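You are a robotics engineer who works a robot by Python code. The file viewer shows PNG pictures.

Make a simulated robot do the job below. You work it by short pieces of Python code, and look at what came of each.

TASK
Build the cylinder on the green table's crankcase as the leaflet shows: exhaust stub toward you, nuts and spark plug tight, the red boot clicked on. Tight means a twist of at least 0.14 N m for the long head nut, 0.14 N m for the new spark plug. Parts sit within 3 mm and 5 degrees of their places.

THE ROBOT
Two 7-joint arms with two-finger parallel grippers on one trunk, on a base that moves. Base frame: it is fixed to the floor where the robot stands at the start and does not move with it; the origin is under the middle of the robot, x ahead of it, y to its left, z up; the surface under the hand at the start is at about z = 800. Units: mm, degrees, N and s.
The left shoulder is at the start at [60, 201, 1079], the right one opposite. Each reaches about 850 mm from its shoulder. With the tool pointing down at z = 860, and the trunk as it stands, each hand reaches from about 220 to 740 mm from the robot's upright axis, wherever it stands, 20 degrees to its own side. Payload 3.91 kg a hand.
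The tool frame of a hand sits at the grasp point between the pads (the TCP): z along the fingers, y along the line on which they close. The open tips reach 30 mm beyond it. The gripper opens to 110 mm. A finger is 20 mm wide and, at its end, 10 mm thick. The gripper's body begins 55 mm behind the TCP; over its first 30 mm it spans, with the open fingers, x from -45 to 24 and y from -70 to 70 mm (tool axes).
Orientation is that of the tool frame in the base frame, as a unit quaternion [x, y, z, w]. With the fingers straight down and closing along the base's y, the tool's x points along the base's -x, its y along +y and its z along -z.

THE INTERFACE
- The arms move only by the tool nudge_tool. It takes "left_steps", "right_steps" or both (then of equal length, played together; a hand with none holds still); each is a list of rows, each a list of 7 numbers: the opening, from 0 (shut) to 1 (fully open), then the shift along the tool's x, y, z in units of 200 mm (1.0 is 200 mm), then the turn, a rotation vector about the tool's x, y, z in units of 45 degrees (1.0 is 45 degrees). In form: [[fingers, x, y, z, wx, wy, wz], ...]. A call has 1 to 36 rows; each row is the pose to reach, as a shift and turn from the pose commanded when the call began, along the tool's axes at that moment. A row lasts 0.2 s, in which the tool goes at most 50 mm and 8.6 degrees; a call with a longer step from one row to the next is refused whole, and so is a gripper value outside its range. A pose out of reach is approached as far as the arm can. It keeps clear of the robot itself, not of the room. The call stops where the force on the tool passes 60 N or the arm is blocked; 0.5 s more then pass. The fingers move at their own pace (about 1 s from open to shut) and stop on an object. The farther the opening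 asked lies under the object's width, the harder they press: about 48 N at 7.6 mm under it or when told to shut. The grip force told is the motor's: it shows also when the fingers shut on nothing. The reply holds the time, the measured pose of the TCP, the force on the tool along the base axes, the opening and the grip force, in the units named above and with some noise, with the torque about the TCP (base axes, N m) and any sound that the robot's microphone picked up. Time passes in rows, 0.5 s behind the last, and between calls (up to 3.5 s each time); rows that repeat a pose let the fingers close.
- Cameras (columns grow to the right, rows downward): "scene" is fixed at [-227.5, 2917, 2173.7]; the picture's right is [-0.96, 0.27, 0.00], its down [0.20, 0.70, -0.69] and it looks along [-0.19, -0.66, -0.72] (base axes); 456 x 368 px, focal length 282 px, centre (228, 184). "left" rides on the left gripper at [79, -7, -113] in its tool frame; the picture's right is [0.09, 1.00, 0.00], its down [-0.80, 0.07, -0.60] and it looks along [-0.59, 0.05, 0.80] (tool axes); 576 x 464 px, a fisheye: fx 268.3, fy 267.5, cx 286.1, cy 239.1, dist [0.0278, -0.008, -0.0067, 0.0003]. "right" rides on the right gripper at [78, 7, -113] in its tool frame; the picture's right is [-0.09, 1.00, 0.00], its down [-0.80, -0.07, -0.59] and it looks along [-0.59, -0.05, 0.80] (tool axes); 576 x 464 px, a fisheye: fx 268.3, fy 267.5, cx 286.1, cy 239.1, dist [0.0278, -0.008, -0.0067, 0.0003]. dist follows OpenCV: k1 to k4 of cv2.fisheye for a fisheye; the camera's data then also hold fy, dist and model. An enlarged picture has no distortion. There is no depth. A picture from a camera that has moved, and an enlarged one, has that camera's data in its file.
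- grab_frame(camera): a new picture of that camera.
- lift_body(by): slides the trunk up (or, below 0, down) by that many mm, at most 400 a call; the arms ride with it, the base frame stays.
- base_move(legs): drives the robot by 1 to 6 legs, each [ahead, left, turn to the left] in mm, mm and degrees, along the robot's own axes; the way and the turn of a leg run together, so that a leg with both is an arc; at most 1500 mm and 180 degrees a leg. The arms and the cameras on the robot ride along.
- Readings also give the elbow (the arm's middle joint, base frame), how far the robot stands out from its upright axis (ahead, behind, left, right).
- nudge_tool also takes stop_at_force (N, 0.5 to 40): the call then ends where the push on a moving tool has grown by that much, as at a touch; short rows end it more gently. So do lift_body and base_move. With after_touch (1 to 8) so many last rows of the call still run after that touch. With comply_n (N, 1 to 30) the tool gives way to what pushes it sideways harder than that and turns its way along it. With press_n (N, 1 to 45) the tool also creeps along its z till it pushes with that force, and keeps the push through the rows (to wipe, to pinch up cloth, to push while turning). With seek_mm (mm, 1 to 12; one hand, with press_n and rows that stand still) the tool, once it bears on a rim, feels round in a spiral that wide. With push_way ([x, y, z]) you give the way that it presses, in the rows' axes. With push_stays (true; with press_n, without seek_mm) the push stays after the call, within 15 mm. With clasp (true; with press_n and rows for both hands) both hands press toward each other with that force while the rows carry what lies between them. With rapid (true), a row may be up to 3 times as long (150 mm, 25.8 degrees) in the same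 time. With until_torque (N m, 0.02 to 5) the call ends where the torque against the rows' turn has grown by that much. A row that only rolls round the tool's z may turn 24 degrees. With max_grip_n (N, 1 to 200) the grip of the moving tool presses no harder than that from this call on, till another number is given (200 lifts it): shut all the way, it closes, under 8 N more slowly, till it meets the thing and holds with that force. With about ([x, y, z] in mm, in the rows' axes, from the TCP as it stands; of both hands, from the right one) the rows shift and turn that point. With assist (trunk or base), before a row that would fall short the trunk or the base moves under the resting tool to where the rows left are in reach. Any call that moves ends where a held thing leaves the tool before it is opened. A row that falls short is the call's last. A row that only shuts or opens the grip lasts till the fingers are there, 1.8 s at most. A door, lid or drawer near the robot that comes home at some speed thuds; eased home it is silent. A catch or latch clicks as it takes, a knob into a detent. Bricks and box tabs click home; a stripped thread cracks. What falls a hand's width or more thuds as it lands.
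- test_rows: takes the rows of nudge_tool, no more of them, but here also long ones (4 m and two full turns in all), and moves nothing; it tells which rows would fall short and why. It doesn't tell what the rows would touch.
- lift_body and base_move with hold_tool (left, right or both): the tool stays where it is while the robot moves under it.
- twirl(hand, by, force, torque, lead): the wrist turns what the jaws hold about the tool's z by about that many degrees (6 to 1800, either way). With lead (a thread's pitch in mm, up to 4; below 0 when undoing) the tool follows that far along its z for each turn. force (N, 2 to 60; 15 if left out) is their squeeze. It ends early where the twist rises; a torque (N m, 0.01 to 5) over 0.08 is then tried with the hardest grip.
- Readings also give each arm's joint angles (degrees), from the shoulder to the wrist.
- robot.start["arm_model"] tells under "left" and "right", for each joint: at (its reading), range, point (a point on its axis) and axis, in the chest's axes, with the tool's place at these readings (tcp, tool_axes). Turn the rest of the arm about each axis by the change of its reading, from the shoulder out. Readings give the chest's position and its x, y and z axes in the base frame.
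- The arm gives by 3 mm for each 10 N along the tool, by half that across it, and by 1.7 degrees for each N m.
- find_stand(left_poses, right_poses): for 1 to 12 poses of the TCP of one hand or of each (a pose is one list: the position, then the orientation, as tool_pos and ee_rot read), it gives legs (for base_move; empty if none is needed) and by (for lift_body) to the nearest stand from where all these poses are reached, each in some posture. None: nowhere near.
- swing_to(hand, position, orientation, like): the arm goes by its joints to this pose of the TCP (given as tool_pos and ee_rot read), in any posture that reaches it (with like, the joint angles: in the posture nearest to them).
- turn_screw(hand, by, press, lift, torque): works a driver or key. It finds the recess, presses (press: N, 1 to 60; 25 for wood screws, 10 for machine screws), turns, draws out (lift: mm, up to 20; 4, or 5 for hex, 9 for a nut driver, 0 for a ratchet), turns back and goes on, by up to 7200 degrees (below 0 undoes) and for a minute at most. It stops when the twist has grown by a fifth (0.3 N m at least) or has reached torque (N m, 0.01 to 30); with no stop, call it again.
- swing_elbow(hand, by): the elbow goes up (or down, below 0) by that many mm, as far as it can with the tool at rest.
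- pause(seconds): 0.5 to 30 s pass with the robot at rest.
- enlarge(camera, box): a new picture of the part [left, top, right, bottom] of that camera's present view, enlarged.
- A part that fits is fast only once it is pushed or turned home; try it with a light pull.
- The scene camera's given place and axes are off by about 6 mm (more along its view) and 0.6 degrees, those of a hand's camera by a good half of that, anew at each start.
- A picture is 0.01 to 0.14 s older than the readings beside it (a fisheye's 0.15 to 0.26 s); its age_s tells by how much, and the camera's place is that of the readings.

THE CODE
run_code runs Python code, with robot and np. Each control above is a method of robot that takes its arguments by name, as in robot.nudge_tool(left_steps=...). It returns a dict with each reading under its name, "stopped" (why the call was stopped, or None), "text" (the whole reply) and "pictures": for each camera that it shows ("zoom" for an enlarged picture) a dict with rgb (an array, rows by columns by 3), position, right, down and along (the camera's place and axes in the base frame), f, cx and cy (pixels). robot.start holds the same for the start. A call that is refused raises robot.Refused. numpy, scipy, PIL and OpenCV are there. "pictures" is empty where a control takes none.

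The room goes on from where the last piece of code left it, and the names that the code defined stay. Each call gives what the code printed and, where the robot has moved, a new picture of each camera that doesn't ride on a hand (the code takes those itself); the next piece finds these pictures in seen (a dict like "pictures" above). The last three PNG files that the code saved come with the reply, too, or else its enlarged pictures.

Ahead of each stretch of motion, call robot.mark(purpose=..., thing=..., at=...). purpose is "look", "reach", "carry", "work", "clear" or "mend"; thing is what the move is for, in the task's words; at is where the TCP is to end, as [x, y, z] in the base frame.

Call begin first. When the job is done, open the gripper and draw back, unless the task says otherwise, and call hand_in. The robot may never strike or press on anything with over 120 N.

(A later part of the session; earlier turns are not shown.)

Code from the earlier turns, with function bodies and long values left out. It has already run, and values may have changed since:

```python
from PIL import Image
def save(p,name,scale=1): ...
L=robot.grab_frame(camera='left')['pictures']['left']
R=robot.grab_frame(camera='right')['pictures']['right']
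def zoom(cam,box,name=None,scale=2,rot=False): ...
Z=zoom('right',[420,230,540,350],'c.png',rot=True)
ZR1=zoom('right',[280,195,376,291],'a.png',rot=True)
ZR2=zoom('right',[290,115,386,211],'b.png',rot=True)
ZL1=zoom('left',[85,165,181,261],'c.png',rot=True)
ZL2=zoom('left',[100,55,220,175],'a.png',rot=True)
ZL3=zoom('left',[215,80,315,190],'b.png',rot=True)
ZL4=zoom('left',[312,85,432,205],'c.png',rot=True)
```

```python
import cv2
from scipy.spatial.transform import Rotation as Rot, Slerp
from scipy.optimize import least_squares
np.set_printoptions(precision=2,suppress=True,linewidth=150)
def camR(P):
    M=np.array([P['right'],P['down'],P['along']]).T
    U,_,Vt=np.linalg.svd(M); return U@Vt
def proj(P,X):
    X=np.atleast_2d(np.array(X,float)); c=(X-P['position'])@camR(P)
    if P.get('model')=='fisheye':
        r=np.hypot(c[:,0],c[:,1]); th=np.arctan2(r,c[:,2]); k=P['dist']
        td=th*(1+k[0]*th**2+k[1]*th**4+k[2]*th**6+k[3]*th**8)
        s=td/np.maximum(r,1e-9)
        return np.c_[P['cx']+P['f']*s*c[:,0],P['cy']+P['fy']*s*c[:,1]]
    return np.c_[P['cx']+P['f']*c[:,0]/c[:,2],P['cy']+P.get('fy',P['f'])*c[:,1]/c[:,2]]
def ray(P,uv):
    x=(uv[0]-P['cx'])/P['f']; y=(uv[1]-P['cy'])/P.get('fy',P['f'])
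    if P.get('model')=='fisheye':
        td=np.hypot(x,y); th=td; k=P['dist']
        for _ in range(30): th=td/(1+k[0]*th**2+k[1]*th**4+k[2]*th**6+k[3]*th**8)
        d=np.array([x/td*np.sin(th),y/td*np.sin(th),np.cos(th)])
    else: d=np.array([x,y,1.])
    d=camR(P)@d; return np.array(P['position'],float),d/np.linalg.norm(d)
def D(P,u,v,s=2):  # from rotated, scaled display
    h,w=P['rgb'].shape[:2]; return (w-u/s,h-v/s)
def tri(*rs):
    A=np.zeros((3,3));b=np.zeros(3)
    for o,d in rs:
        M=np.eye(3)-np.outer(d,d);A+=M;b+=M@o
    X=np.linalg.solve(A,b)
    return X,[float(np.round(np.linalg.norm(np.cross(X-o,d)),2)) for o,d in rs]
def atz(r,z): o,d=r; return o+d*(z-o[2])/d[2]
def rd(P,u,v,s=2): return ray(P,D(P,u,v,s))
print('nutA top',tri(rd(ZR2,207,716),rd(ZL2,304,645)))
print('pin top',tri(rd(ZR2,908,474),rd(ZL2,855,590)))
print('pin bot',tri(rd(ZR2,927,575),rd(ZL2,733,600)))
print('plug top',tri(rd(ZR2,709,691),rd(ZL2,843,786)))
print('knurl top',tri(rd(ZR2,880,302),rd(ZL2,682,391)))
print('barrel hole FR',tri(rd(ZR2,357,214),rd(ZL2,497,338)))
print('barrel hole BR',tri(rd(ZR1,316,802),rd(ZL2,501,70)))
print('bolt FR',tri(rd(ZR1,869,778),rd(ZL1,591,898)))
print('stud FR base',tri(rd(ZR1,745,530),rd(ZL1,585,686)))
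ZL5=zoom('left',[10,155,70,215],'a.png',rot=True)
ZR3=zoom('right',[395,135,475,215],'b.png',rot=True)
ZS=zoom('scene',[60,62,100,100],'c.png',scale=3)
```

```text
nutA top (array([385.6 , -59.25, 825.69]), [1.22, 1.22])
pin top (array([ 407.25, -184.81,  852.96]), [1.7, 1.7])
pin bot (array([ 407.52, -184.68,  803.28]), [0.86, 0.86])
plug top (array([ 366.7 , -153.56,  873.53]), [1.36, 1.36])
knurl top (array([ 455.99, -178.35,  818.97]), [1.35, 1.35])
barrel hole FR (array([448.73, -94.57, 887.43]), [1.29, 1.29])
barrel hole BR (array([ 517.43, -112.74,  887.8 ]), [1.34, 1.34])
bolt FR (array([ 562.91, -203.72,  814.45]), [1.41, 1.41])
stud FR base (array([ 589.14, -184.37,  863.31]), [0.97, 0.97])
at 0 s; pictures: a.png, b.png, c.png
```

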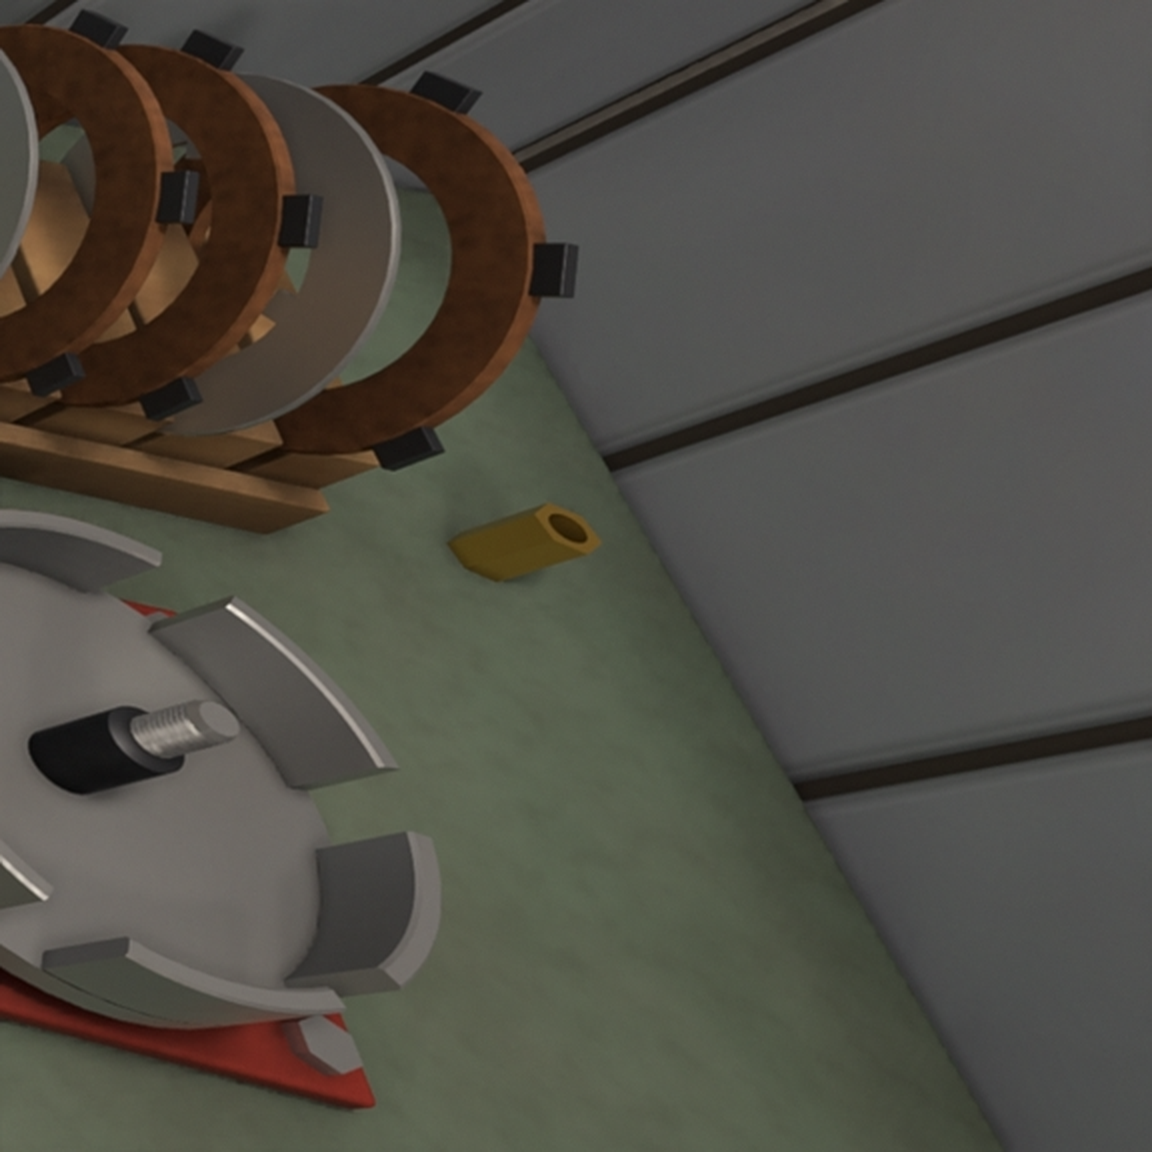

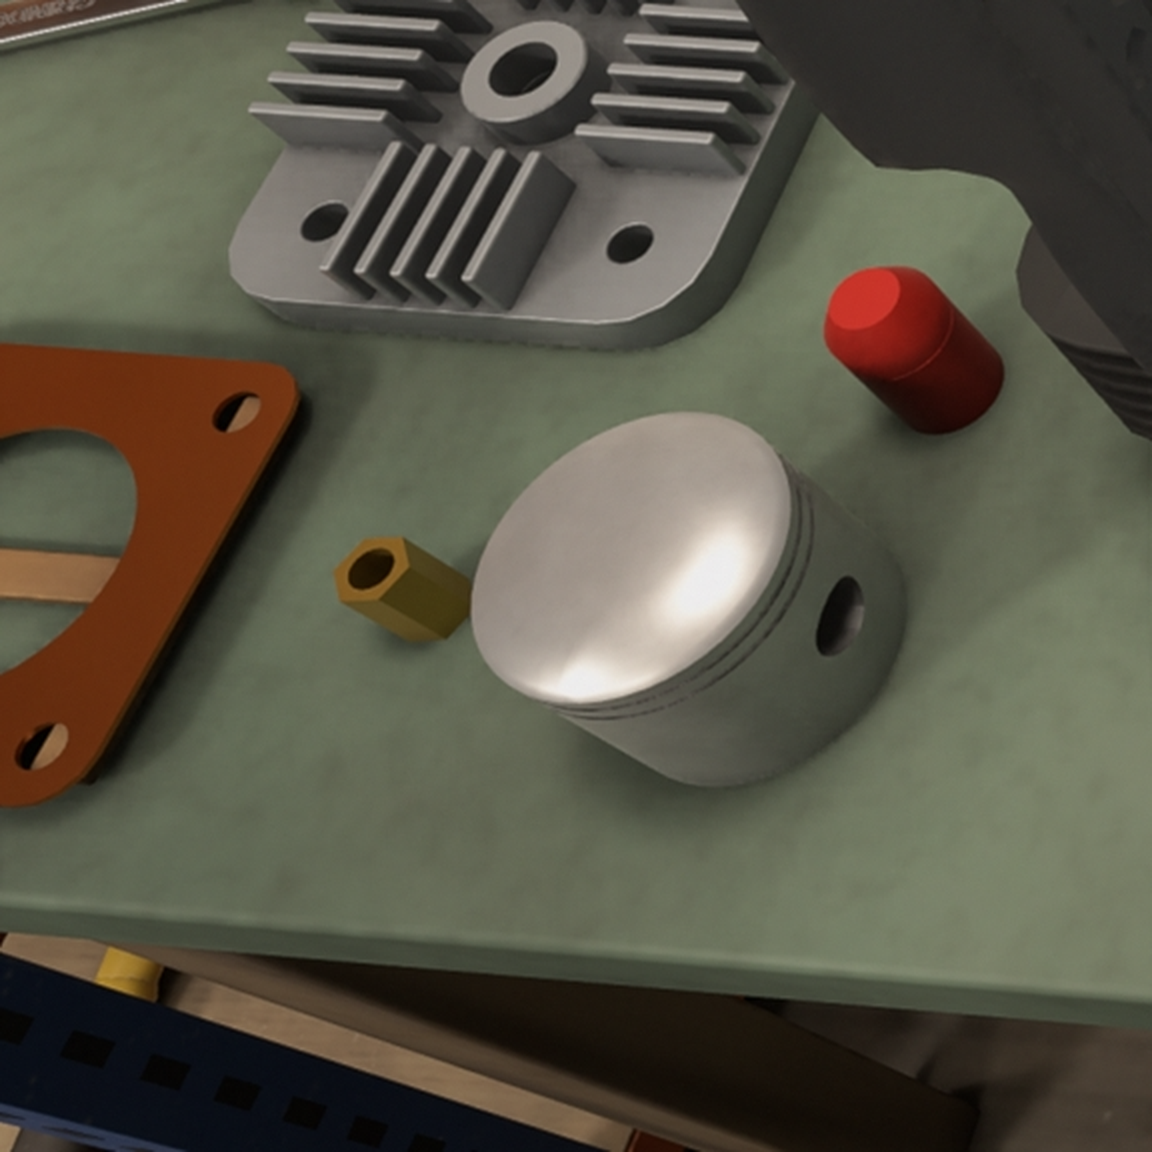

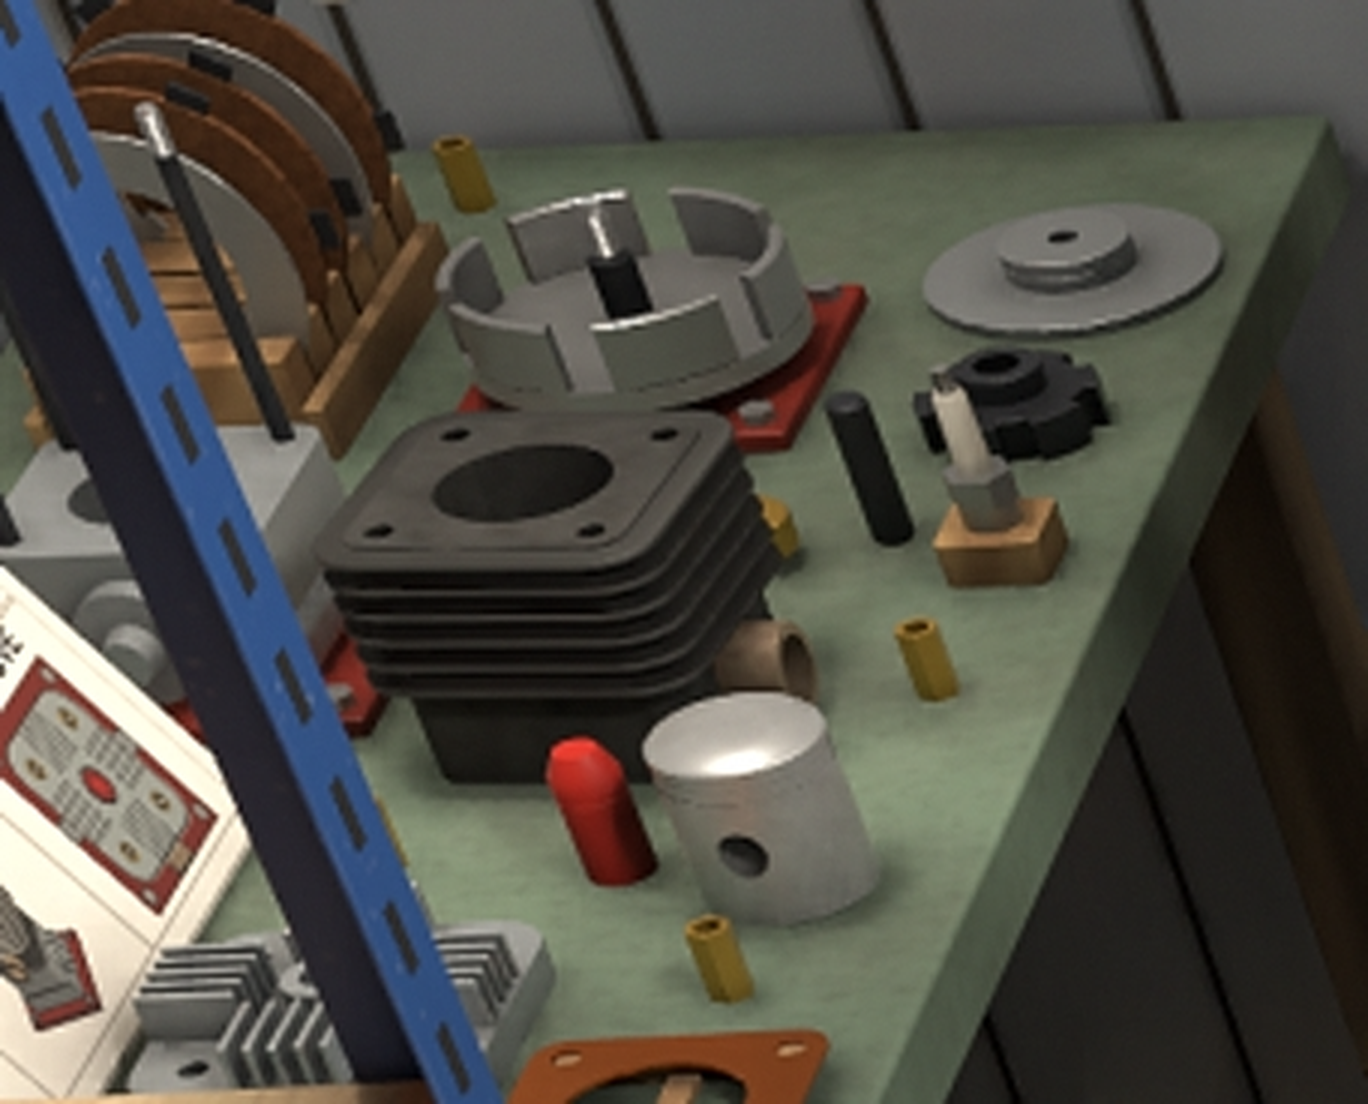

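```python
ZS2=zoom('scene',[30,66,54,92],'a.png',scale=2.5)
def ortho(P,z,x0,x1,y0,y1,res=1.0,grid=50):
    xs=np.arange(x1,x0,-res); ys=np.arange(y1,y0,-res)
    Y,X=np.meshgrid(ys,xs); uv=proj(P,np.c_[X.ravel(),Y.ravel(),np.full(X.size,z)])-0.5
    im=cv2.remap(P['rgb'].astype('uint8'),uv[:,0].reshape(X.shape).astype('float32'),uv[:,1].reshape(X.shape).astype('float32'),cv2.INTER_CUBIC)
    im=np.ascontiguousarray(im)
    if grid:
        for x in np.arange(np.ceil(x0/grid)*grid,x1,grid):
            r=int(round((x1-x)/res)); im[r:r+1,::3]=(0,255,255); cv2.putText(im,str(int(x)),(2,r-2),0,0.45,(255,255,0),1)
        for y in np.arange(np.ceil(y0/grid)*grid,y1,grid):
            c=int(round((y1-y)/res)); im[::3,c:c+1]=(0,255,255); cv2.putText(im,str(int(y)),(c+2,12),0,0.45,(255,255,0),1)
    return im
a=ortho(L,800,250,850,-700,500);b=ortho(R,800,250,850,-700,500)
Image.fromarray(np.vstack([a,b])).save('b.png')
ZL6=zoom('left',[290,200,400,290],'c.png',rot=True)
```

```text
at 0 s; pictures: a.png, b.png, c.png
```

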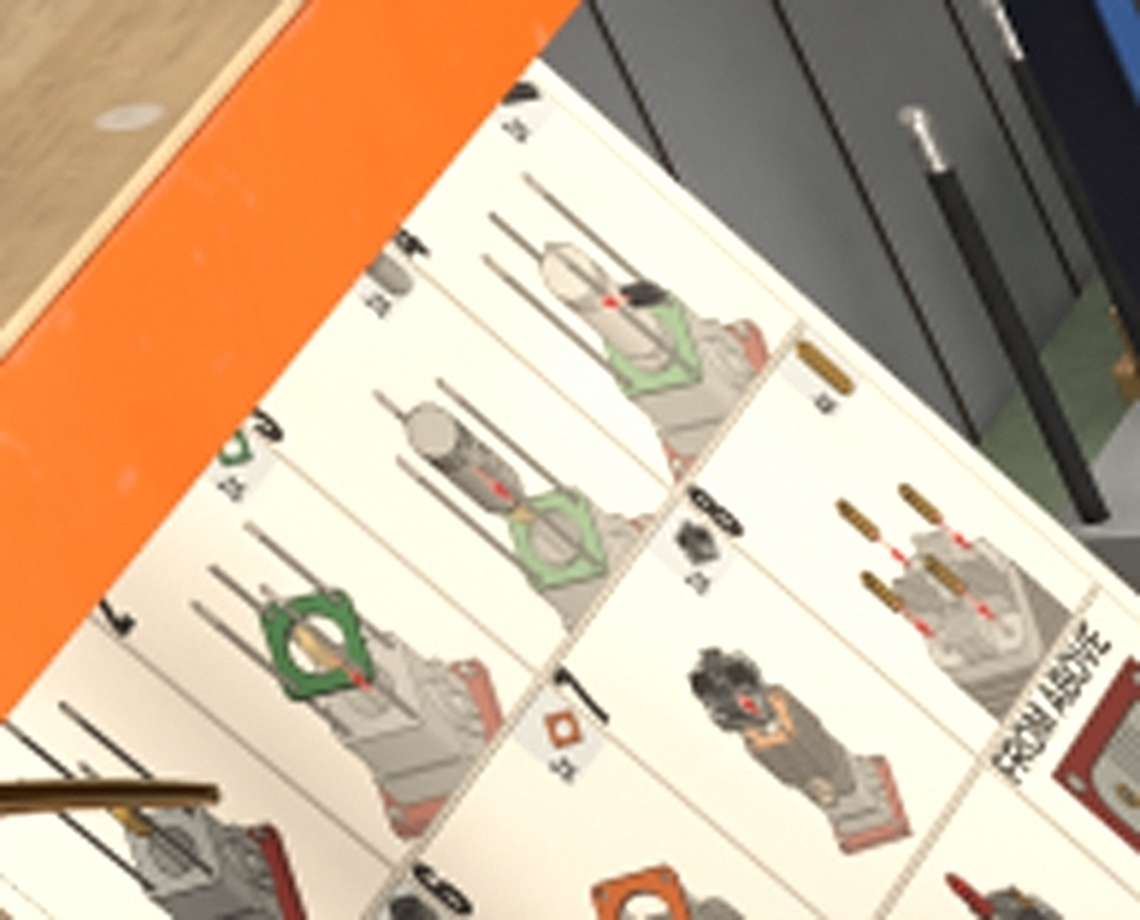

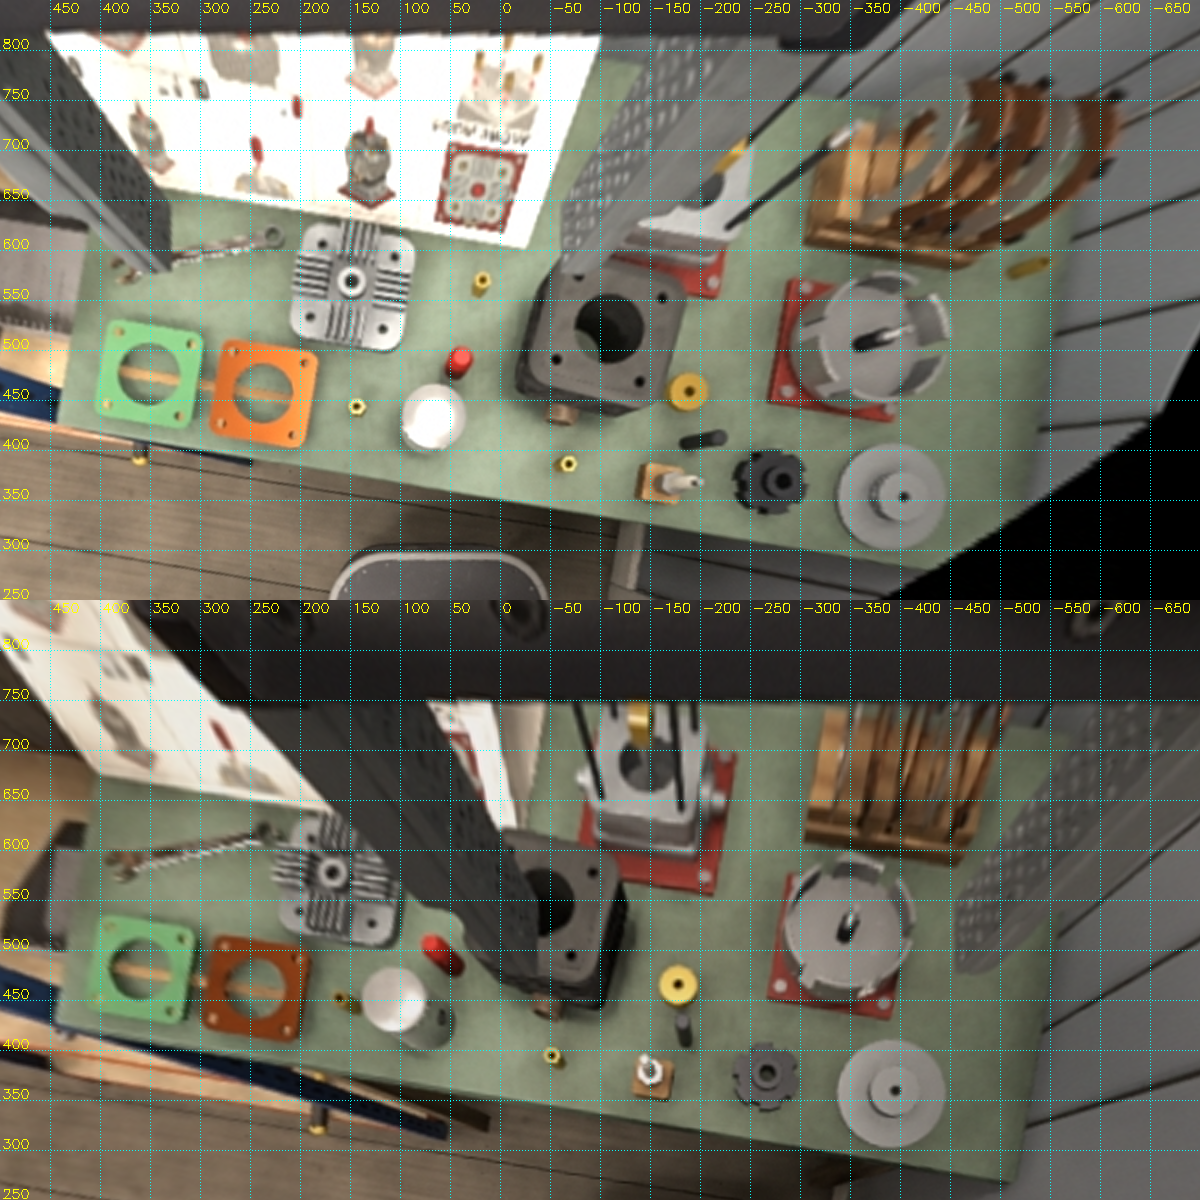

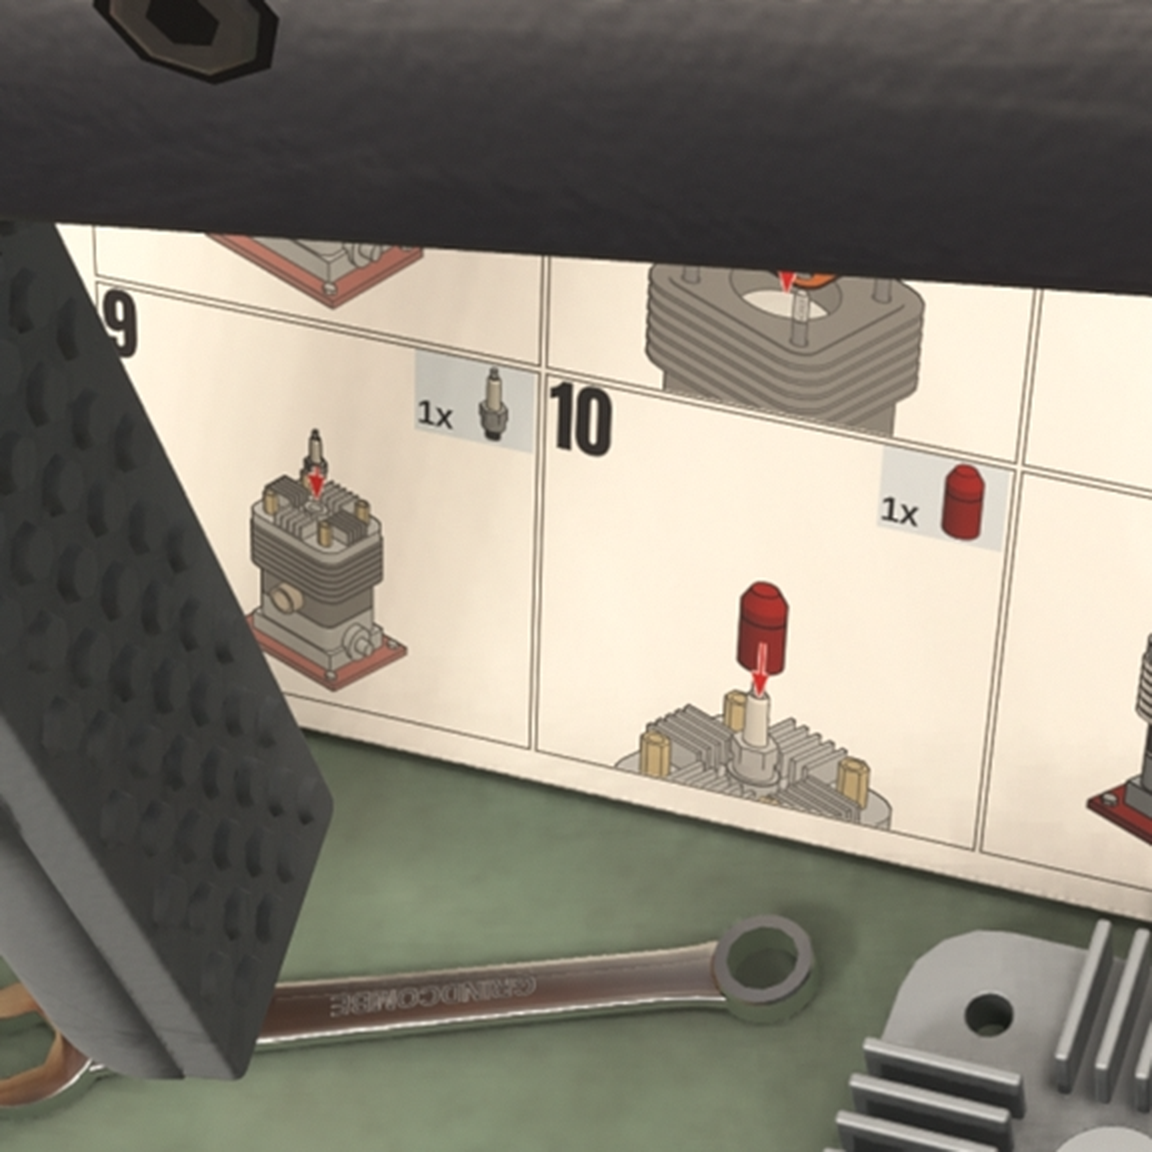

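```python
print('boot top',tri(rd(ZR3,865,299),rd(ZL3,791,443)))
print('nutB top',tri(rd(ZR3,371,569),rd(ZL3,251,657)))
print('head boss',tri(rd(ZR3,523,70),rd(ZL3,294,59)))
print('head hole FR',tri(rd(ZR3,630,243),rd(ZL3,414,279)))
print('head hole FL',tri(rd(ZR3,325,221),rd(ZL3,87,194)))
print('org hole BR',tri(rd(ZR3,237,412),rd(ZL4,1048,455)))
print('org hole FR',tri(rd(ZR3,42,747),rd(ZL4,938,777)))
print('fin',tri(rd(ZR3,579,130),rd(ZL3,379,148)),tri(rd(ZR3,467,279),rd(ZL3,299,317)))
def ortho_yaw(P,c,yaw,half,res=0.125,grid=10):
    # top view of plane z=c[2], up = direction yaw
    a=np.radians(yaw); e1=np.array([np.cos(a),np.sin(a),0]); e2=np.array([-np.sin(a),np.cos(a),0])
    return ortho_plane(P,c,e1,e2,half,res,grid)
def ortho_plane(P,c,e1,e2,half,res=0.125,grid=10):
    n=int(round(2*half/res)); s=half-(np.arange(n)+0.5)*res
    V,U=np.meshgrid(s,s); X=np.array(c,float)+U.reshape(-1,1)*e1+V.reshape(-1,1)*e2
    uv=proj(P,X)-0.5
    im=np.ascontiguousarray(cv2.remap(P['rgb'].astype('uint8'),uv[:,0].reshape(n,n).astype('float32'),uv[:,1].reshape(n,n).astype('float32'),cv2.INTER_CUBIC))
    if grid:
        for g in np.arange(-(half//grid)*grid,half+1e-6,grid):
            r=min(n-1,int(round((half-g)/res))); col=(255,0,255) if g==0 else (0,255,255)
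            im[r,::4]=col; im[::4,r]=col
            cv2.putText(im,str(int(g)),(2,r-2),0,0.45,(255,255,0),1);cv2.putText(im,str(int(g)),(r+2,12),0,0.45,(255,255,0),1)
    return im
ZLb=zoom('left',[125,95,221,191]); ZLh=zoom('left',[248,132,344,228])
Image.fromarray(ortho_yaw(ZLb,[492,-69,887.5],-14.5,70)).save('a.png')
Image.fromarray(ortho_yaw(ZLh,[558,146,817],-8,70)).save('b.png')
Image.fromarray(ortho_yaw(ZL4,[472,343,815],-9,70)).save('c.png')
```

```text
boot top (array([481.48,  45.12, 846.77]), [1.16, 1.16])
nutB top (array([439.91, 141.93, 826.97]), [1.09, 1.09])
head boss (array([557.48, 146.69, 828.86]), [1.01, 1.01])
head hole FR (array([516.63, 117.54, 816.7 ]), [1.17, 1.17])
head hole FL (array([528.64, 187.91, 816.63]), [1.11, 1.11])
org hole BR (array([484.63, 193.07, 813.13]), [1.03, 1.03])
org hole FR (array([414.38, 204.89, 812.99]), [0.97, 0.97])
fin (array([537.82, 126.75, 832.24]), [1.04, 1.04]) (array([501.46, 139.41, 832.81]), [1.29, 1.29])
at 0 s; pictures: a.png, b.png, c.png
```

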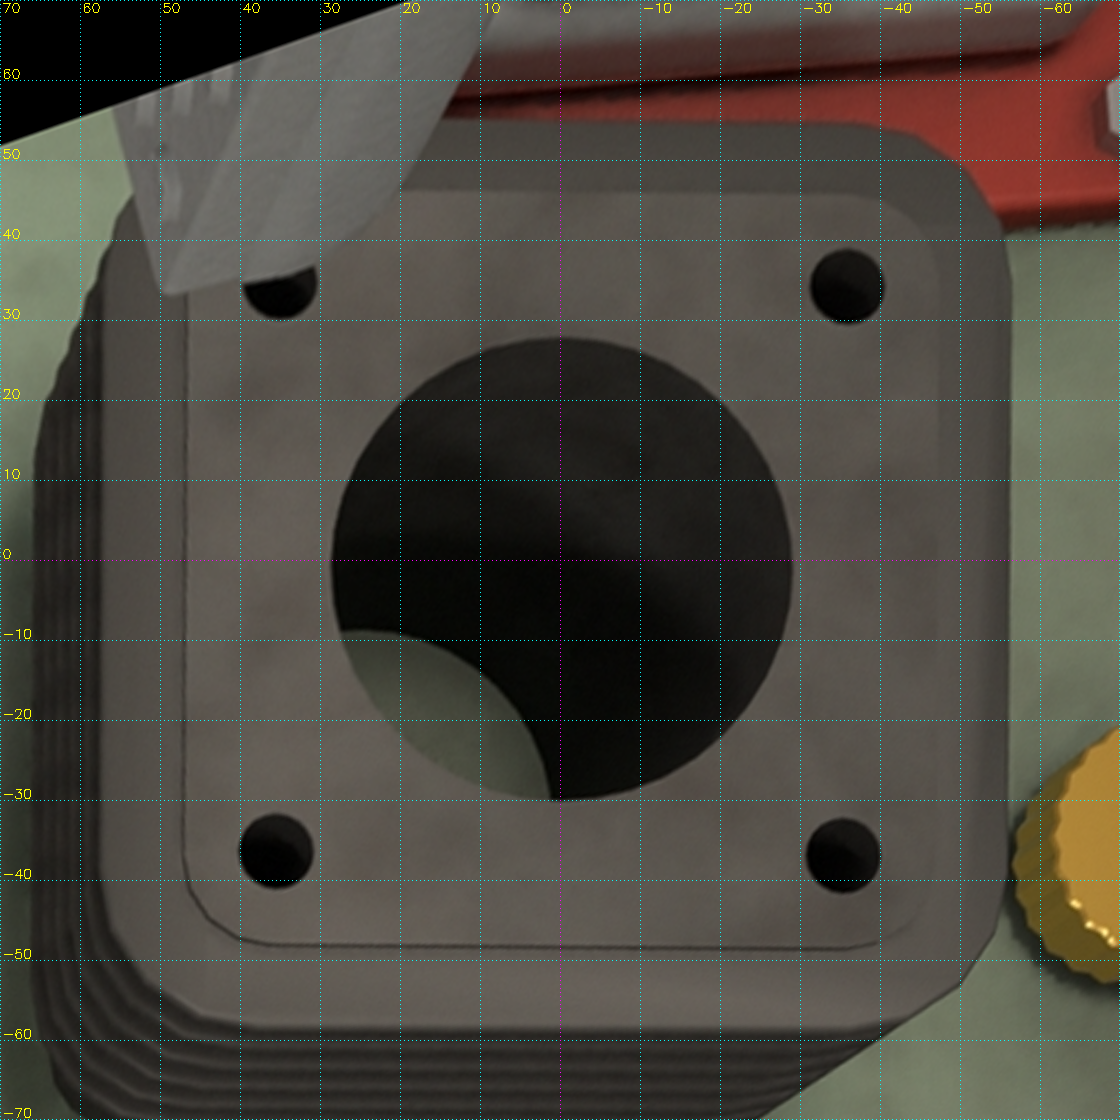

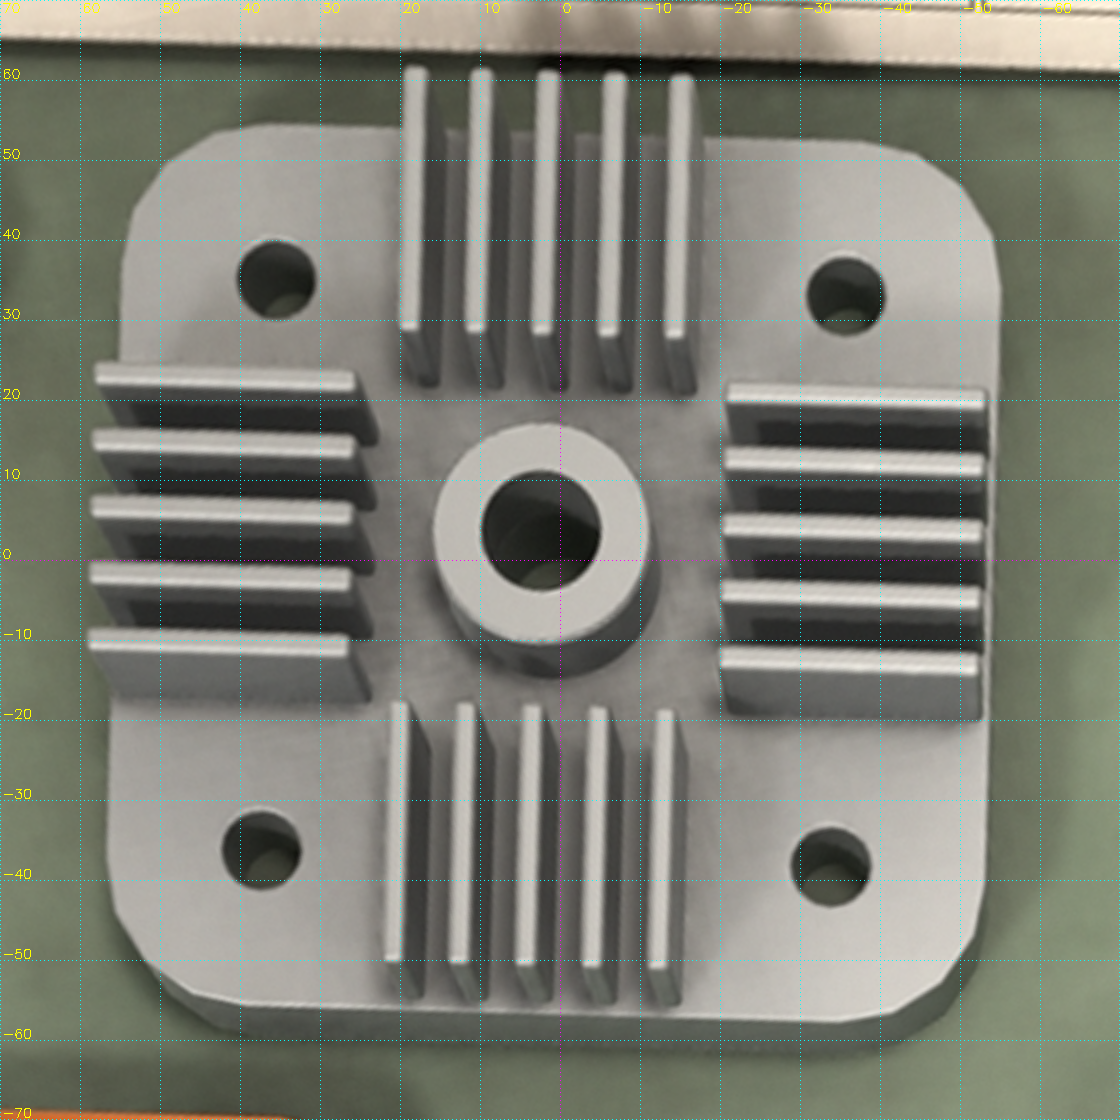

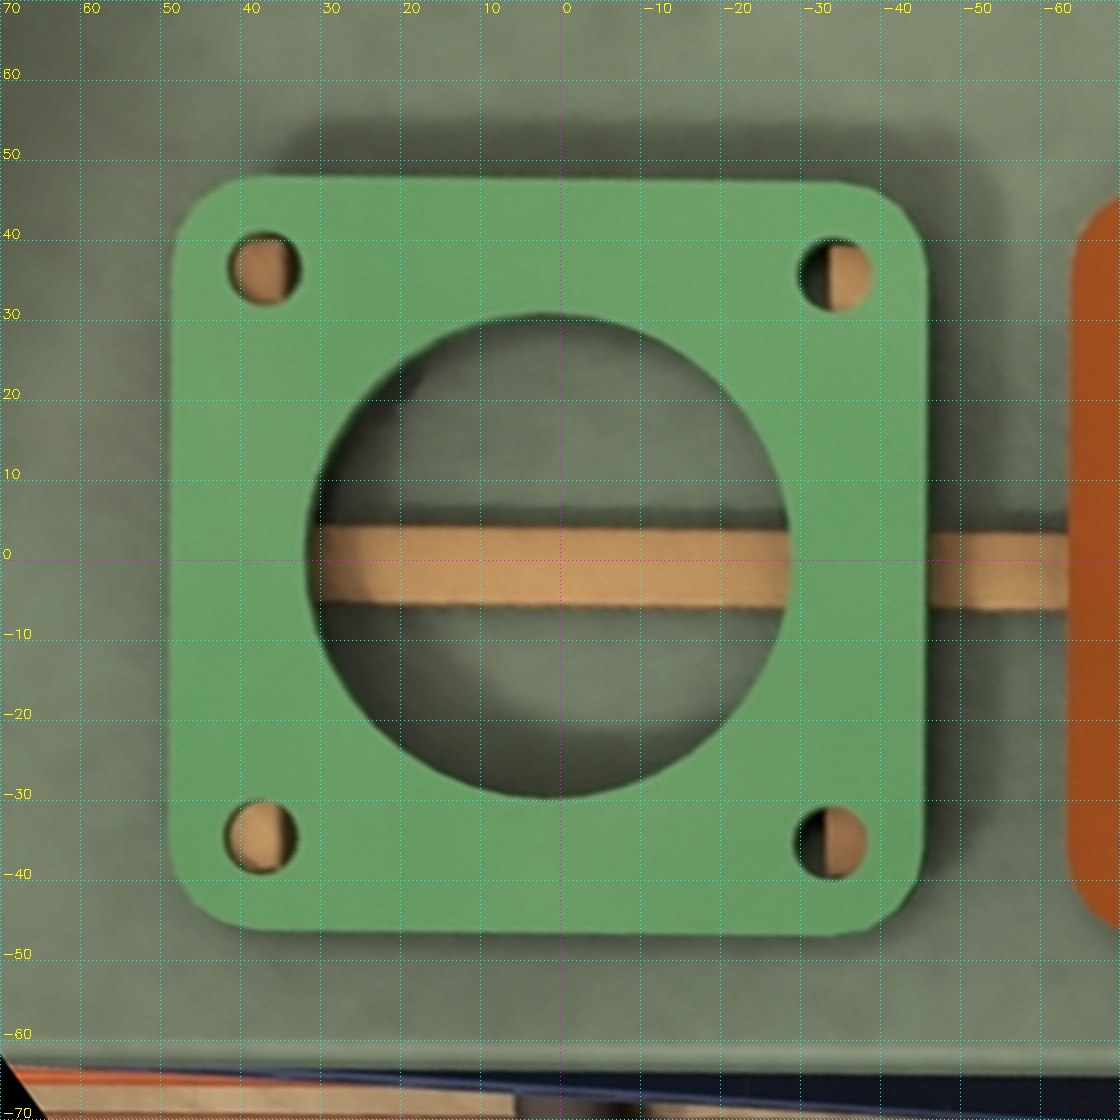

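```python
YAW=-9.4
def axes(yaw):
    a=np.radians(yaw); return np.array([np.cos(a),np.sin(a),0]),np.array([-np.sin(a),np.cos(a),0])
eu,ev=axes(YAW); ez=np.array([0,0,1.])
def uvz(X): X=np.array(X,float); return np.array([X@eu,X@ev,X[2]])
ZR4=zoom('right',[130,30,250,150],'a.png',rot=True)
ZL7=zoom('left',[400,120,560,280],'b.png',rot=True)
ZS3=zoom('scene',[40,0,180,160],'c.png',scale=2.5)
for nm,p in [('wall foot',(436,190)),('wall foot2',(436,115)),('table FR',(288,229)),('table right',(315,435))]:
    r=ray(R,(p[0]/2,p[1]/2)); print(nm,uvz(atz(r,0)),uvz(atz(r,100)),uvz(atz(r,802)))
print('nutD',atz(rd(ZL5,568,527),826.5),uvz(atz(rd(ZL5,568,527),826.5)))
for p in [(610,465),(800,792),(1000,1145)]: print(uvz(atz(rd(ZL5,*p),802)))
print('back edge',uvz(atz(rd(ZL1,850,303),802)))
for k in ['left','right']:
    print(k,robot.start[k+'_joint angles'])
```

```text
wall foot [ 403.25 -488.43    0.  ] [ 392.27 -464.81  100.  ] [ 315.2  -298.99  802.  ]
wall foot2 [ 218.58 -490.81    0.  ] [ 221.59 -467.    100.  ] [ 242.72 -299.92  802.  ]
table FR [ 486.28 -892.41    0.  ] [ 469.01 -838.19  100.  ] [ 347.79 -457.56  802.  ]
table right [1123.74 -909.29    0.  ] [1058.18 -853.79  100.  ] [ 598.   -464.18  802.  ]
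nutD [ 575.92 -510.37  826.5 ] [ 651.54 -409.46  826.5 ]
[ 694.75 -463.04  802.  ]
[ 598.17 -461.93  802.  ]
[ 514.8  -459.77  802.  ]
back edge [ 794.96 -209.9   802.  ]
left [-23.5, 18.1, 3.3, 84.5, -18.9, 86.9, 29.3]
right [-21.5, -8.7, -0.3, 101.2, -18.8, 94.8, 20.9]
at 0 s; pictures: a.png, b.png, c.png
```

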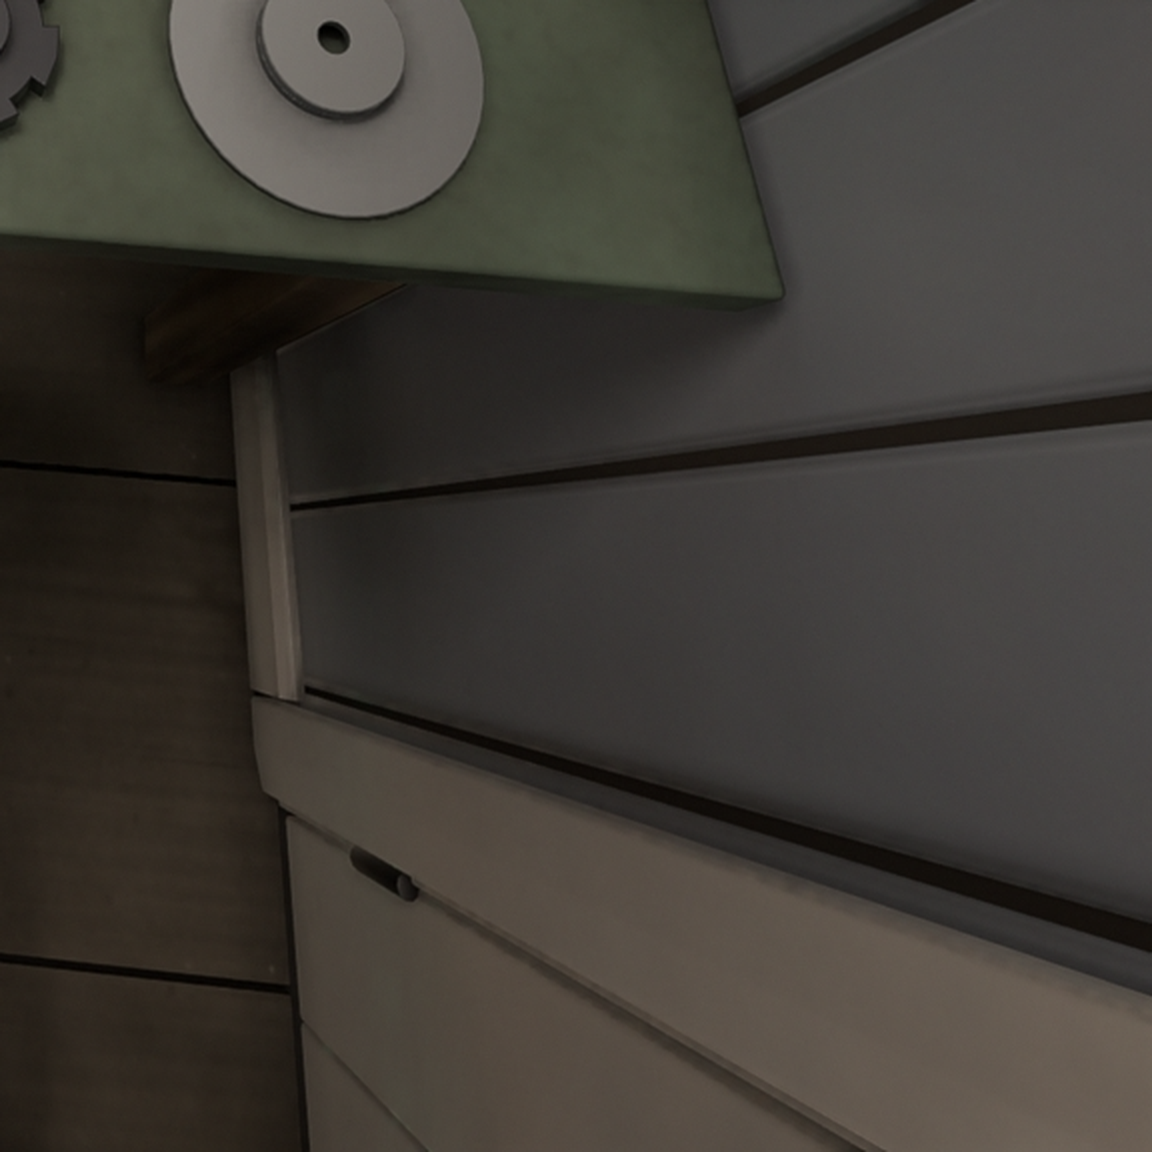

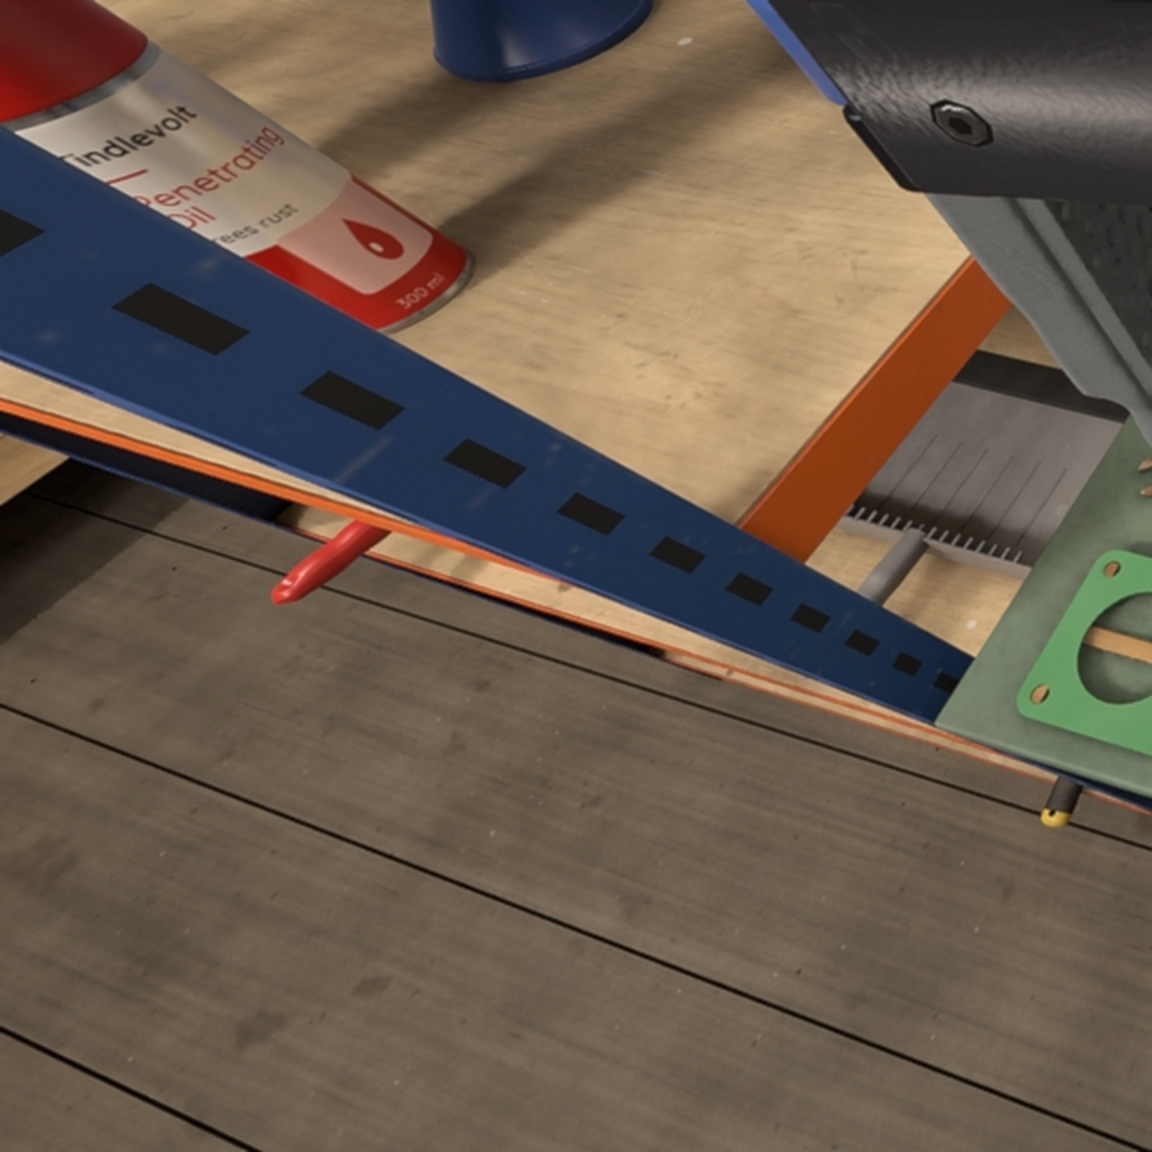

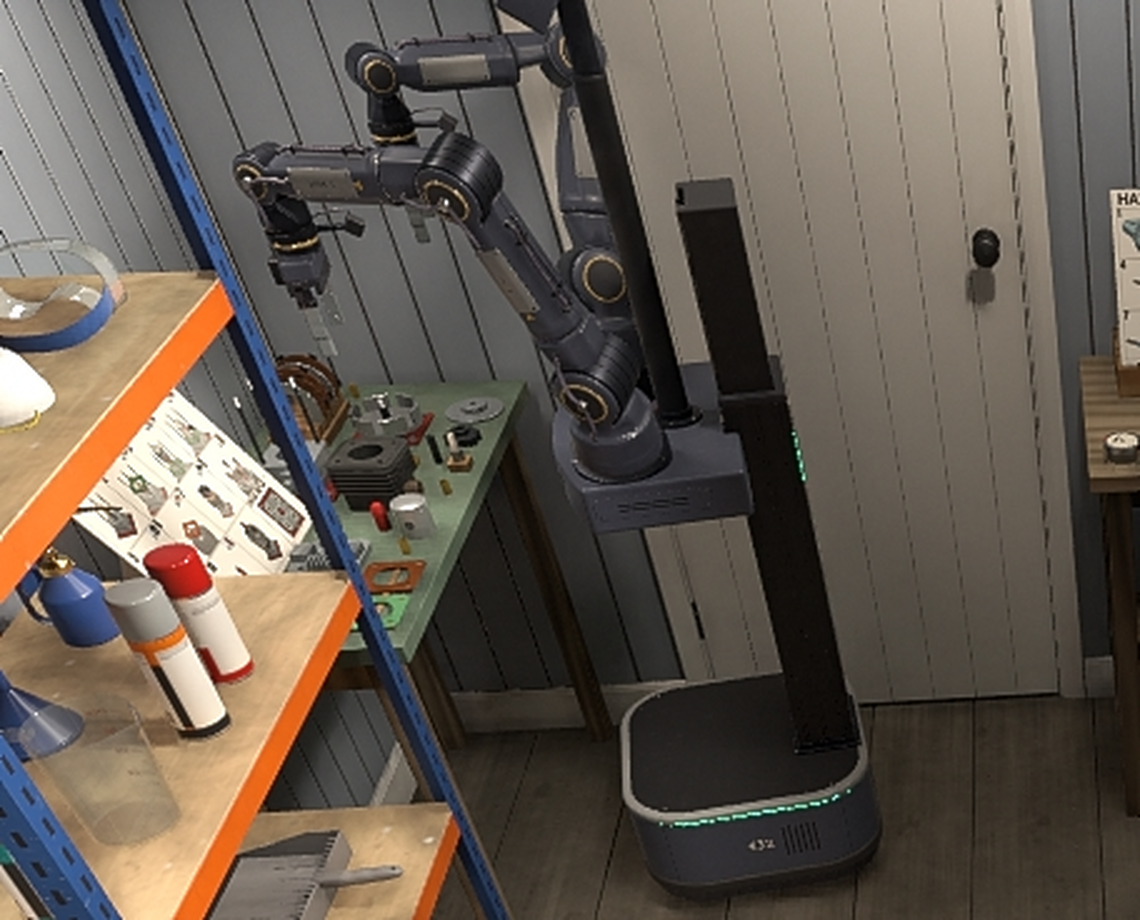

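```python
print('post foot',uvz(atz(rd(ZL4,722,920),0)))
r=robot.grab_frame(camera='left'); print(r['text']); print(r.keys())
AM=robot.start['arm_model']
def fk(h,q,chest=None,full=False):
    m=AM[h]; T=np.eye(4); pts=[]
    for i in range(7):
        a=np.array(m['axis'][i]);a=a/np.linalg.norm(a);p=np.array(m['point'][i])
        pts.append(T[:3,:3]@p+T[:3,3])
        Rm=Rot.from_rotvec(a*np.radians(q[i]-m['at'][i])).as_matrix()
        Ti=np.eye(4);Ti[:3,:3]=Rm;Ti[:3,3]=p-Rm@p;T=T@Ti
    p=T[:3,:3]@np.array(m['tcp'])+T[:3,3]; Rt=T[:3,:3]@np.array(m['tool_axes']).T
    cp,cR=chest if chest is not None else (np.array([1.1,-.7,1078.8]),np.eye(3))
    if full: return cp+cR@p,cR@Rt,[cp+cR@x for x in pts]
    return cp+cR@p,cR@Rt
def ik(h,p,Rt,chest=None,q0=None):
    m=AM[h]; rg=np.array(m['range']); q0=np.array(m['at'] if q0 is None else q0,float)
    def f(q):
        pp,RR=fk(h,q,chest); return np.r_[pp-p,Rot.from_matrix(RR@Rt.T).as_rotvec()*300,(q-q0)*0.01]
    s=least_squares(f,np.clip(q0,rg[:,0]+3.1,rg[:,1]-3.1),bounds=(rg[:,0]+3,rg[:,1]-3))
    return s.x,np.linalg.norm(s.fun[:6]),fk(h,s.x,chest,True)[2][3]
R0=np.diag([-1.,1,-1])
def ori(yaw,pitch=0,roll=0):
    # yaw about z (base); pitch>0: fingers lean to point ahead (along yaw dir); roll>0: fingers point to the left
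    return (Rot.from_euler('z',yaw,degrees=True)*Rot.from_euler('y',-pitch,degrees=True)*Rot.from_euler('x',roll,degrees=True)).as_matrix()@R0
def pose7(p,Rt): return [float(x) for x in p]+[float(x) for x in Rot.from_matrix(Rt).as_quat()]
for nm,p in [('FL',(376,508)),('FR',(745,530)),('BL',(450,236)),('BR',(795,256))]: print(nm,atz(rd(ZR1,*p),863.3),uvz(atz(rd(ZR1,*p),863.3)))
o,d=rd(ZL1,954,388); X,_=tri((o,d),(atz(rd(ZL1,585,686),863.3),ez)); print('stud top',X,_)
print(robot.find_stand(left_poses=[pose7([473,345,835],ori(YAW)),pose7([630,-155,1080],ori(YAW)),pose7([630,-155,900],ori(YAW)),pose7([428,70,860],ori(YAW))],right_poses=[pose7([576,-510,850],ori(YAW)),pose7([367,-153,860],ori(YAW)),pose7([630,-155,1080],ori(YAW))]))
```

```text
post foot [356.08 537.07   0.  ]
taken
dict_keys(['stopped', 'text', 'taken', 'pictures'])
FL [ 602.06 -114.57  863.3 ] [612.69 -14.7  863.3 ]
FR [ 590.36 -184.55  863.3 ] [612.57 -85.66 863.3 ]
BL [ 672.48 -126.31  863.3 ] [684.08 -14.78 863.3 ]
BR [ 660.5  -196.42  863.3 ] [683.71 -85.9  863.3 ]
stud top [ 587.76 -183.99  977.88] [0.39, 0.39]
{'stopped': None, 'text': 'legs: [[150.0, -75.0, 0.0]]\nby: 0.0', 'legs': [[150.0, -75.0, 0.0]], 'by': 0.0, 'pictures': {}}
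at 0 s; pictures: scene
```

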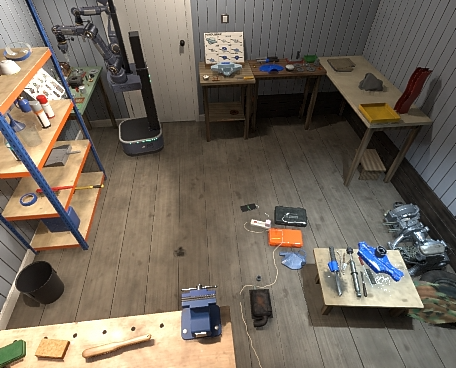

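```python
S=seen['scene']
print(proj(S,[429,120,1250]),proj(S,[304,-223,1290]))
ZS4=zoom('scene',[48,22,80,60],'a.png',scale=2.5)
ZR5=zoom('right',[505,240,576,360],'b.png',rot=True)
ZS5=zoom('scene',[70,10,102,48],'c.png',scale=2.5)
```

```text
[[65.56 45.54]] [[82.28 26.07]]
at 0 s; pictures: a.png, b.png, c.png
```

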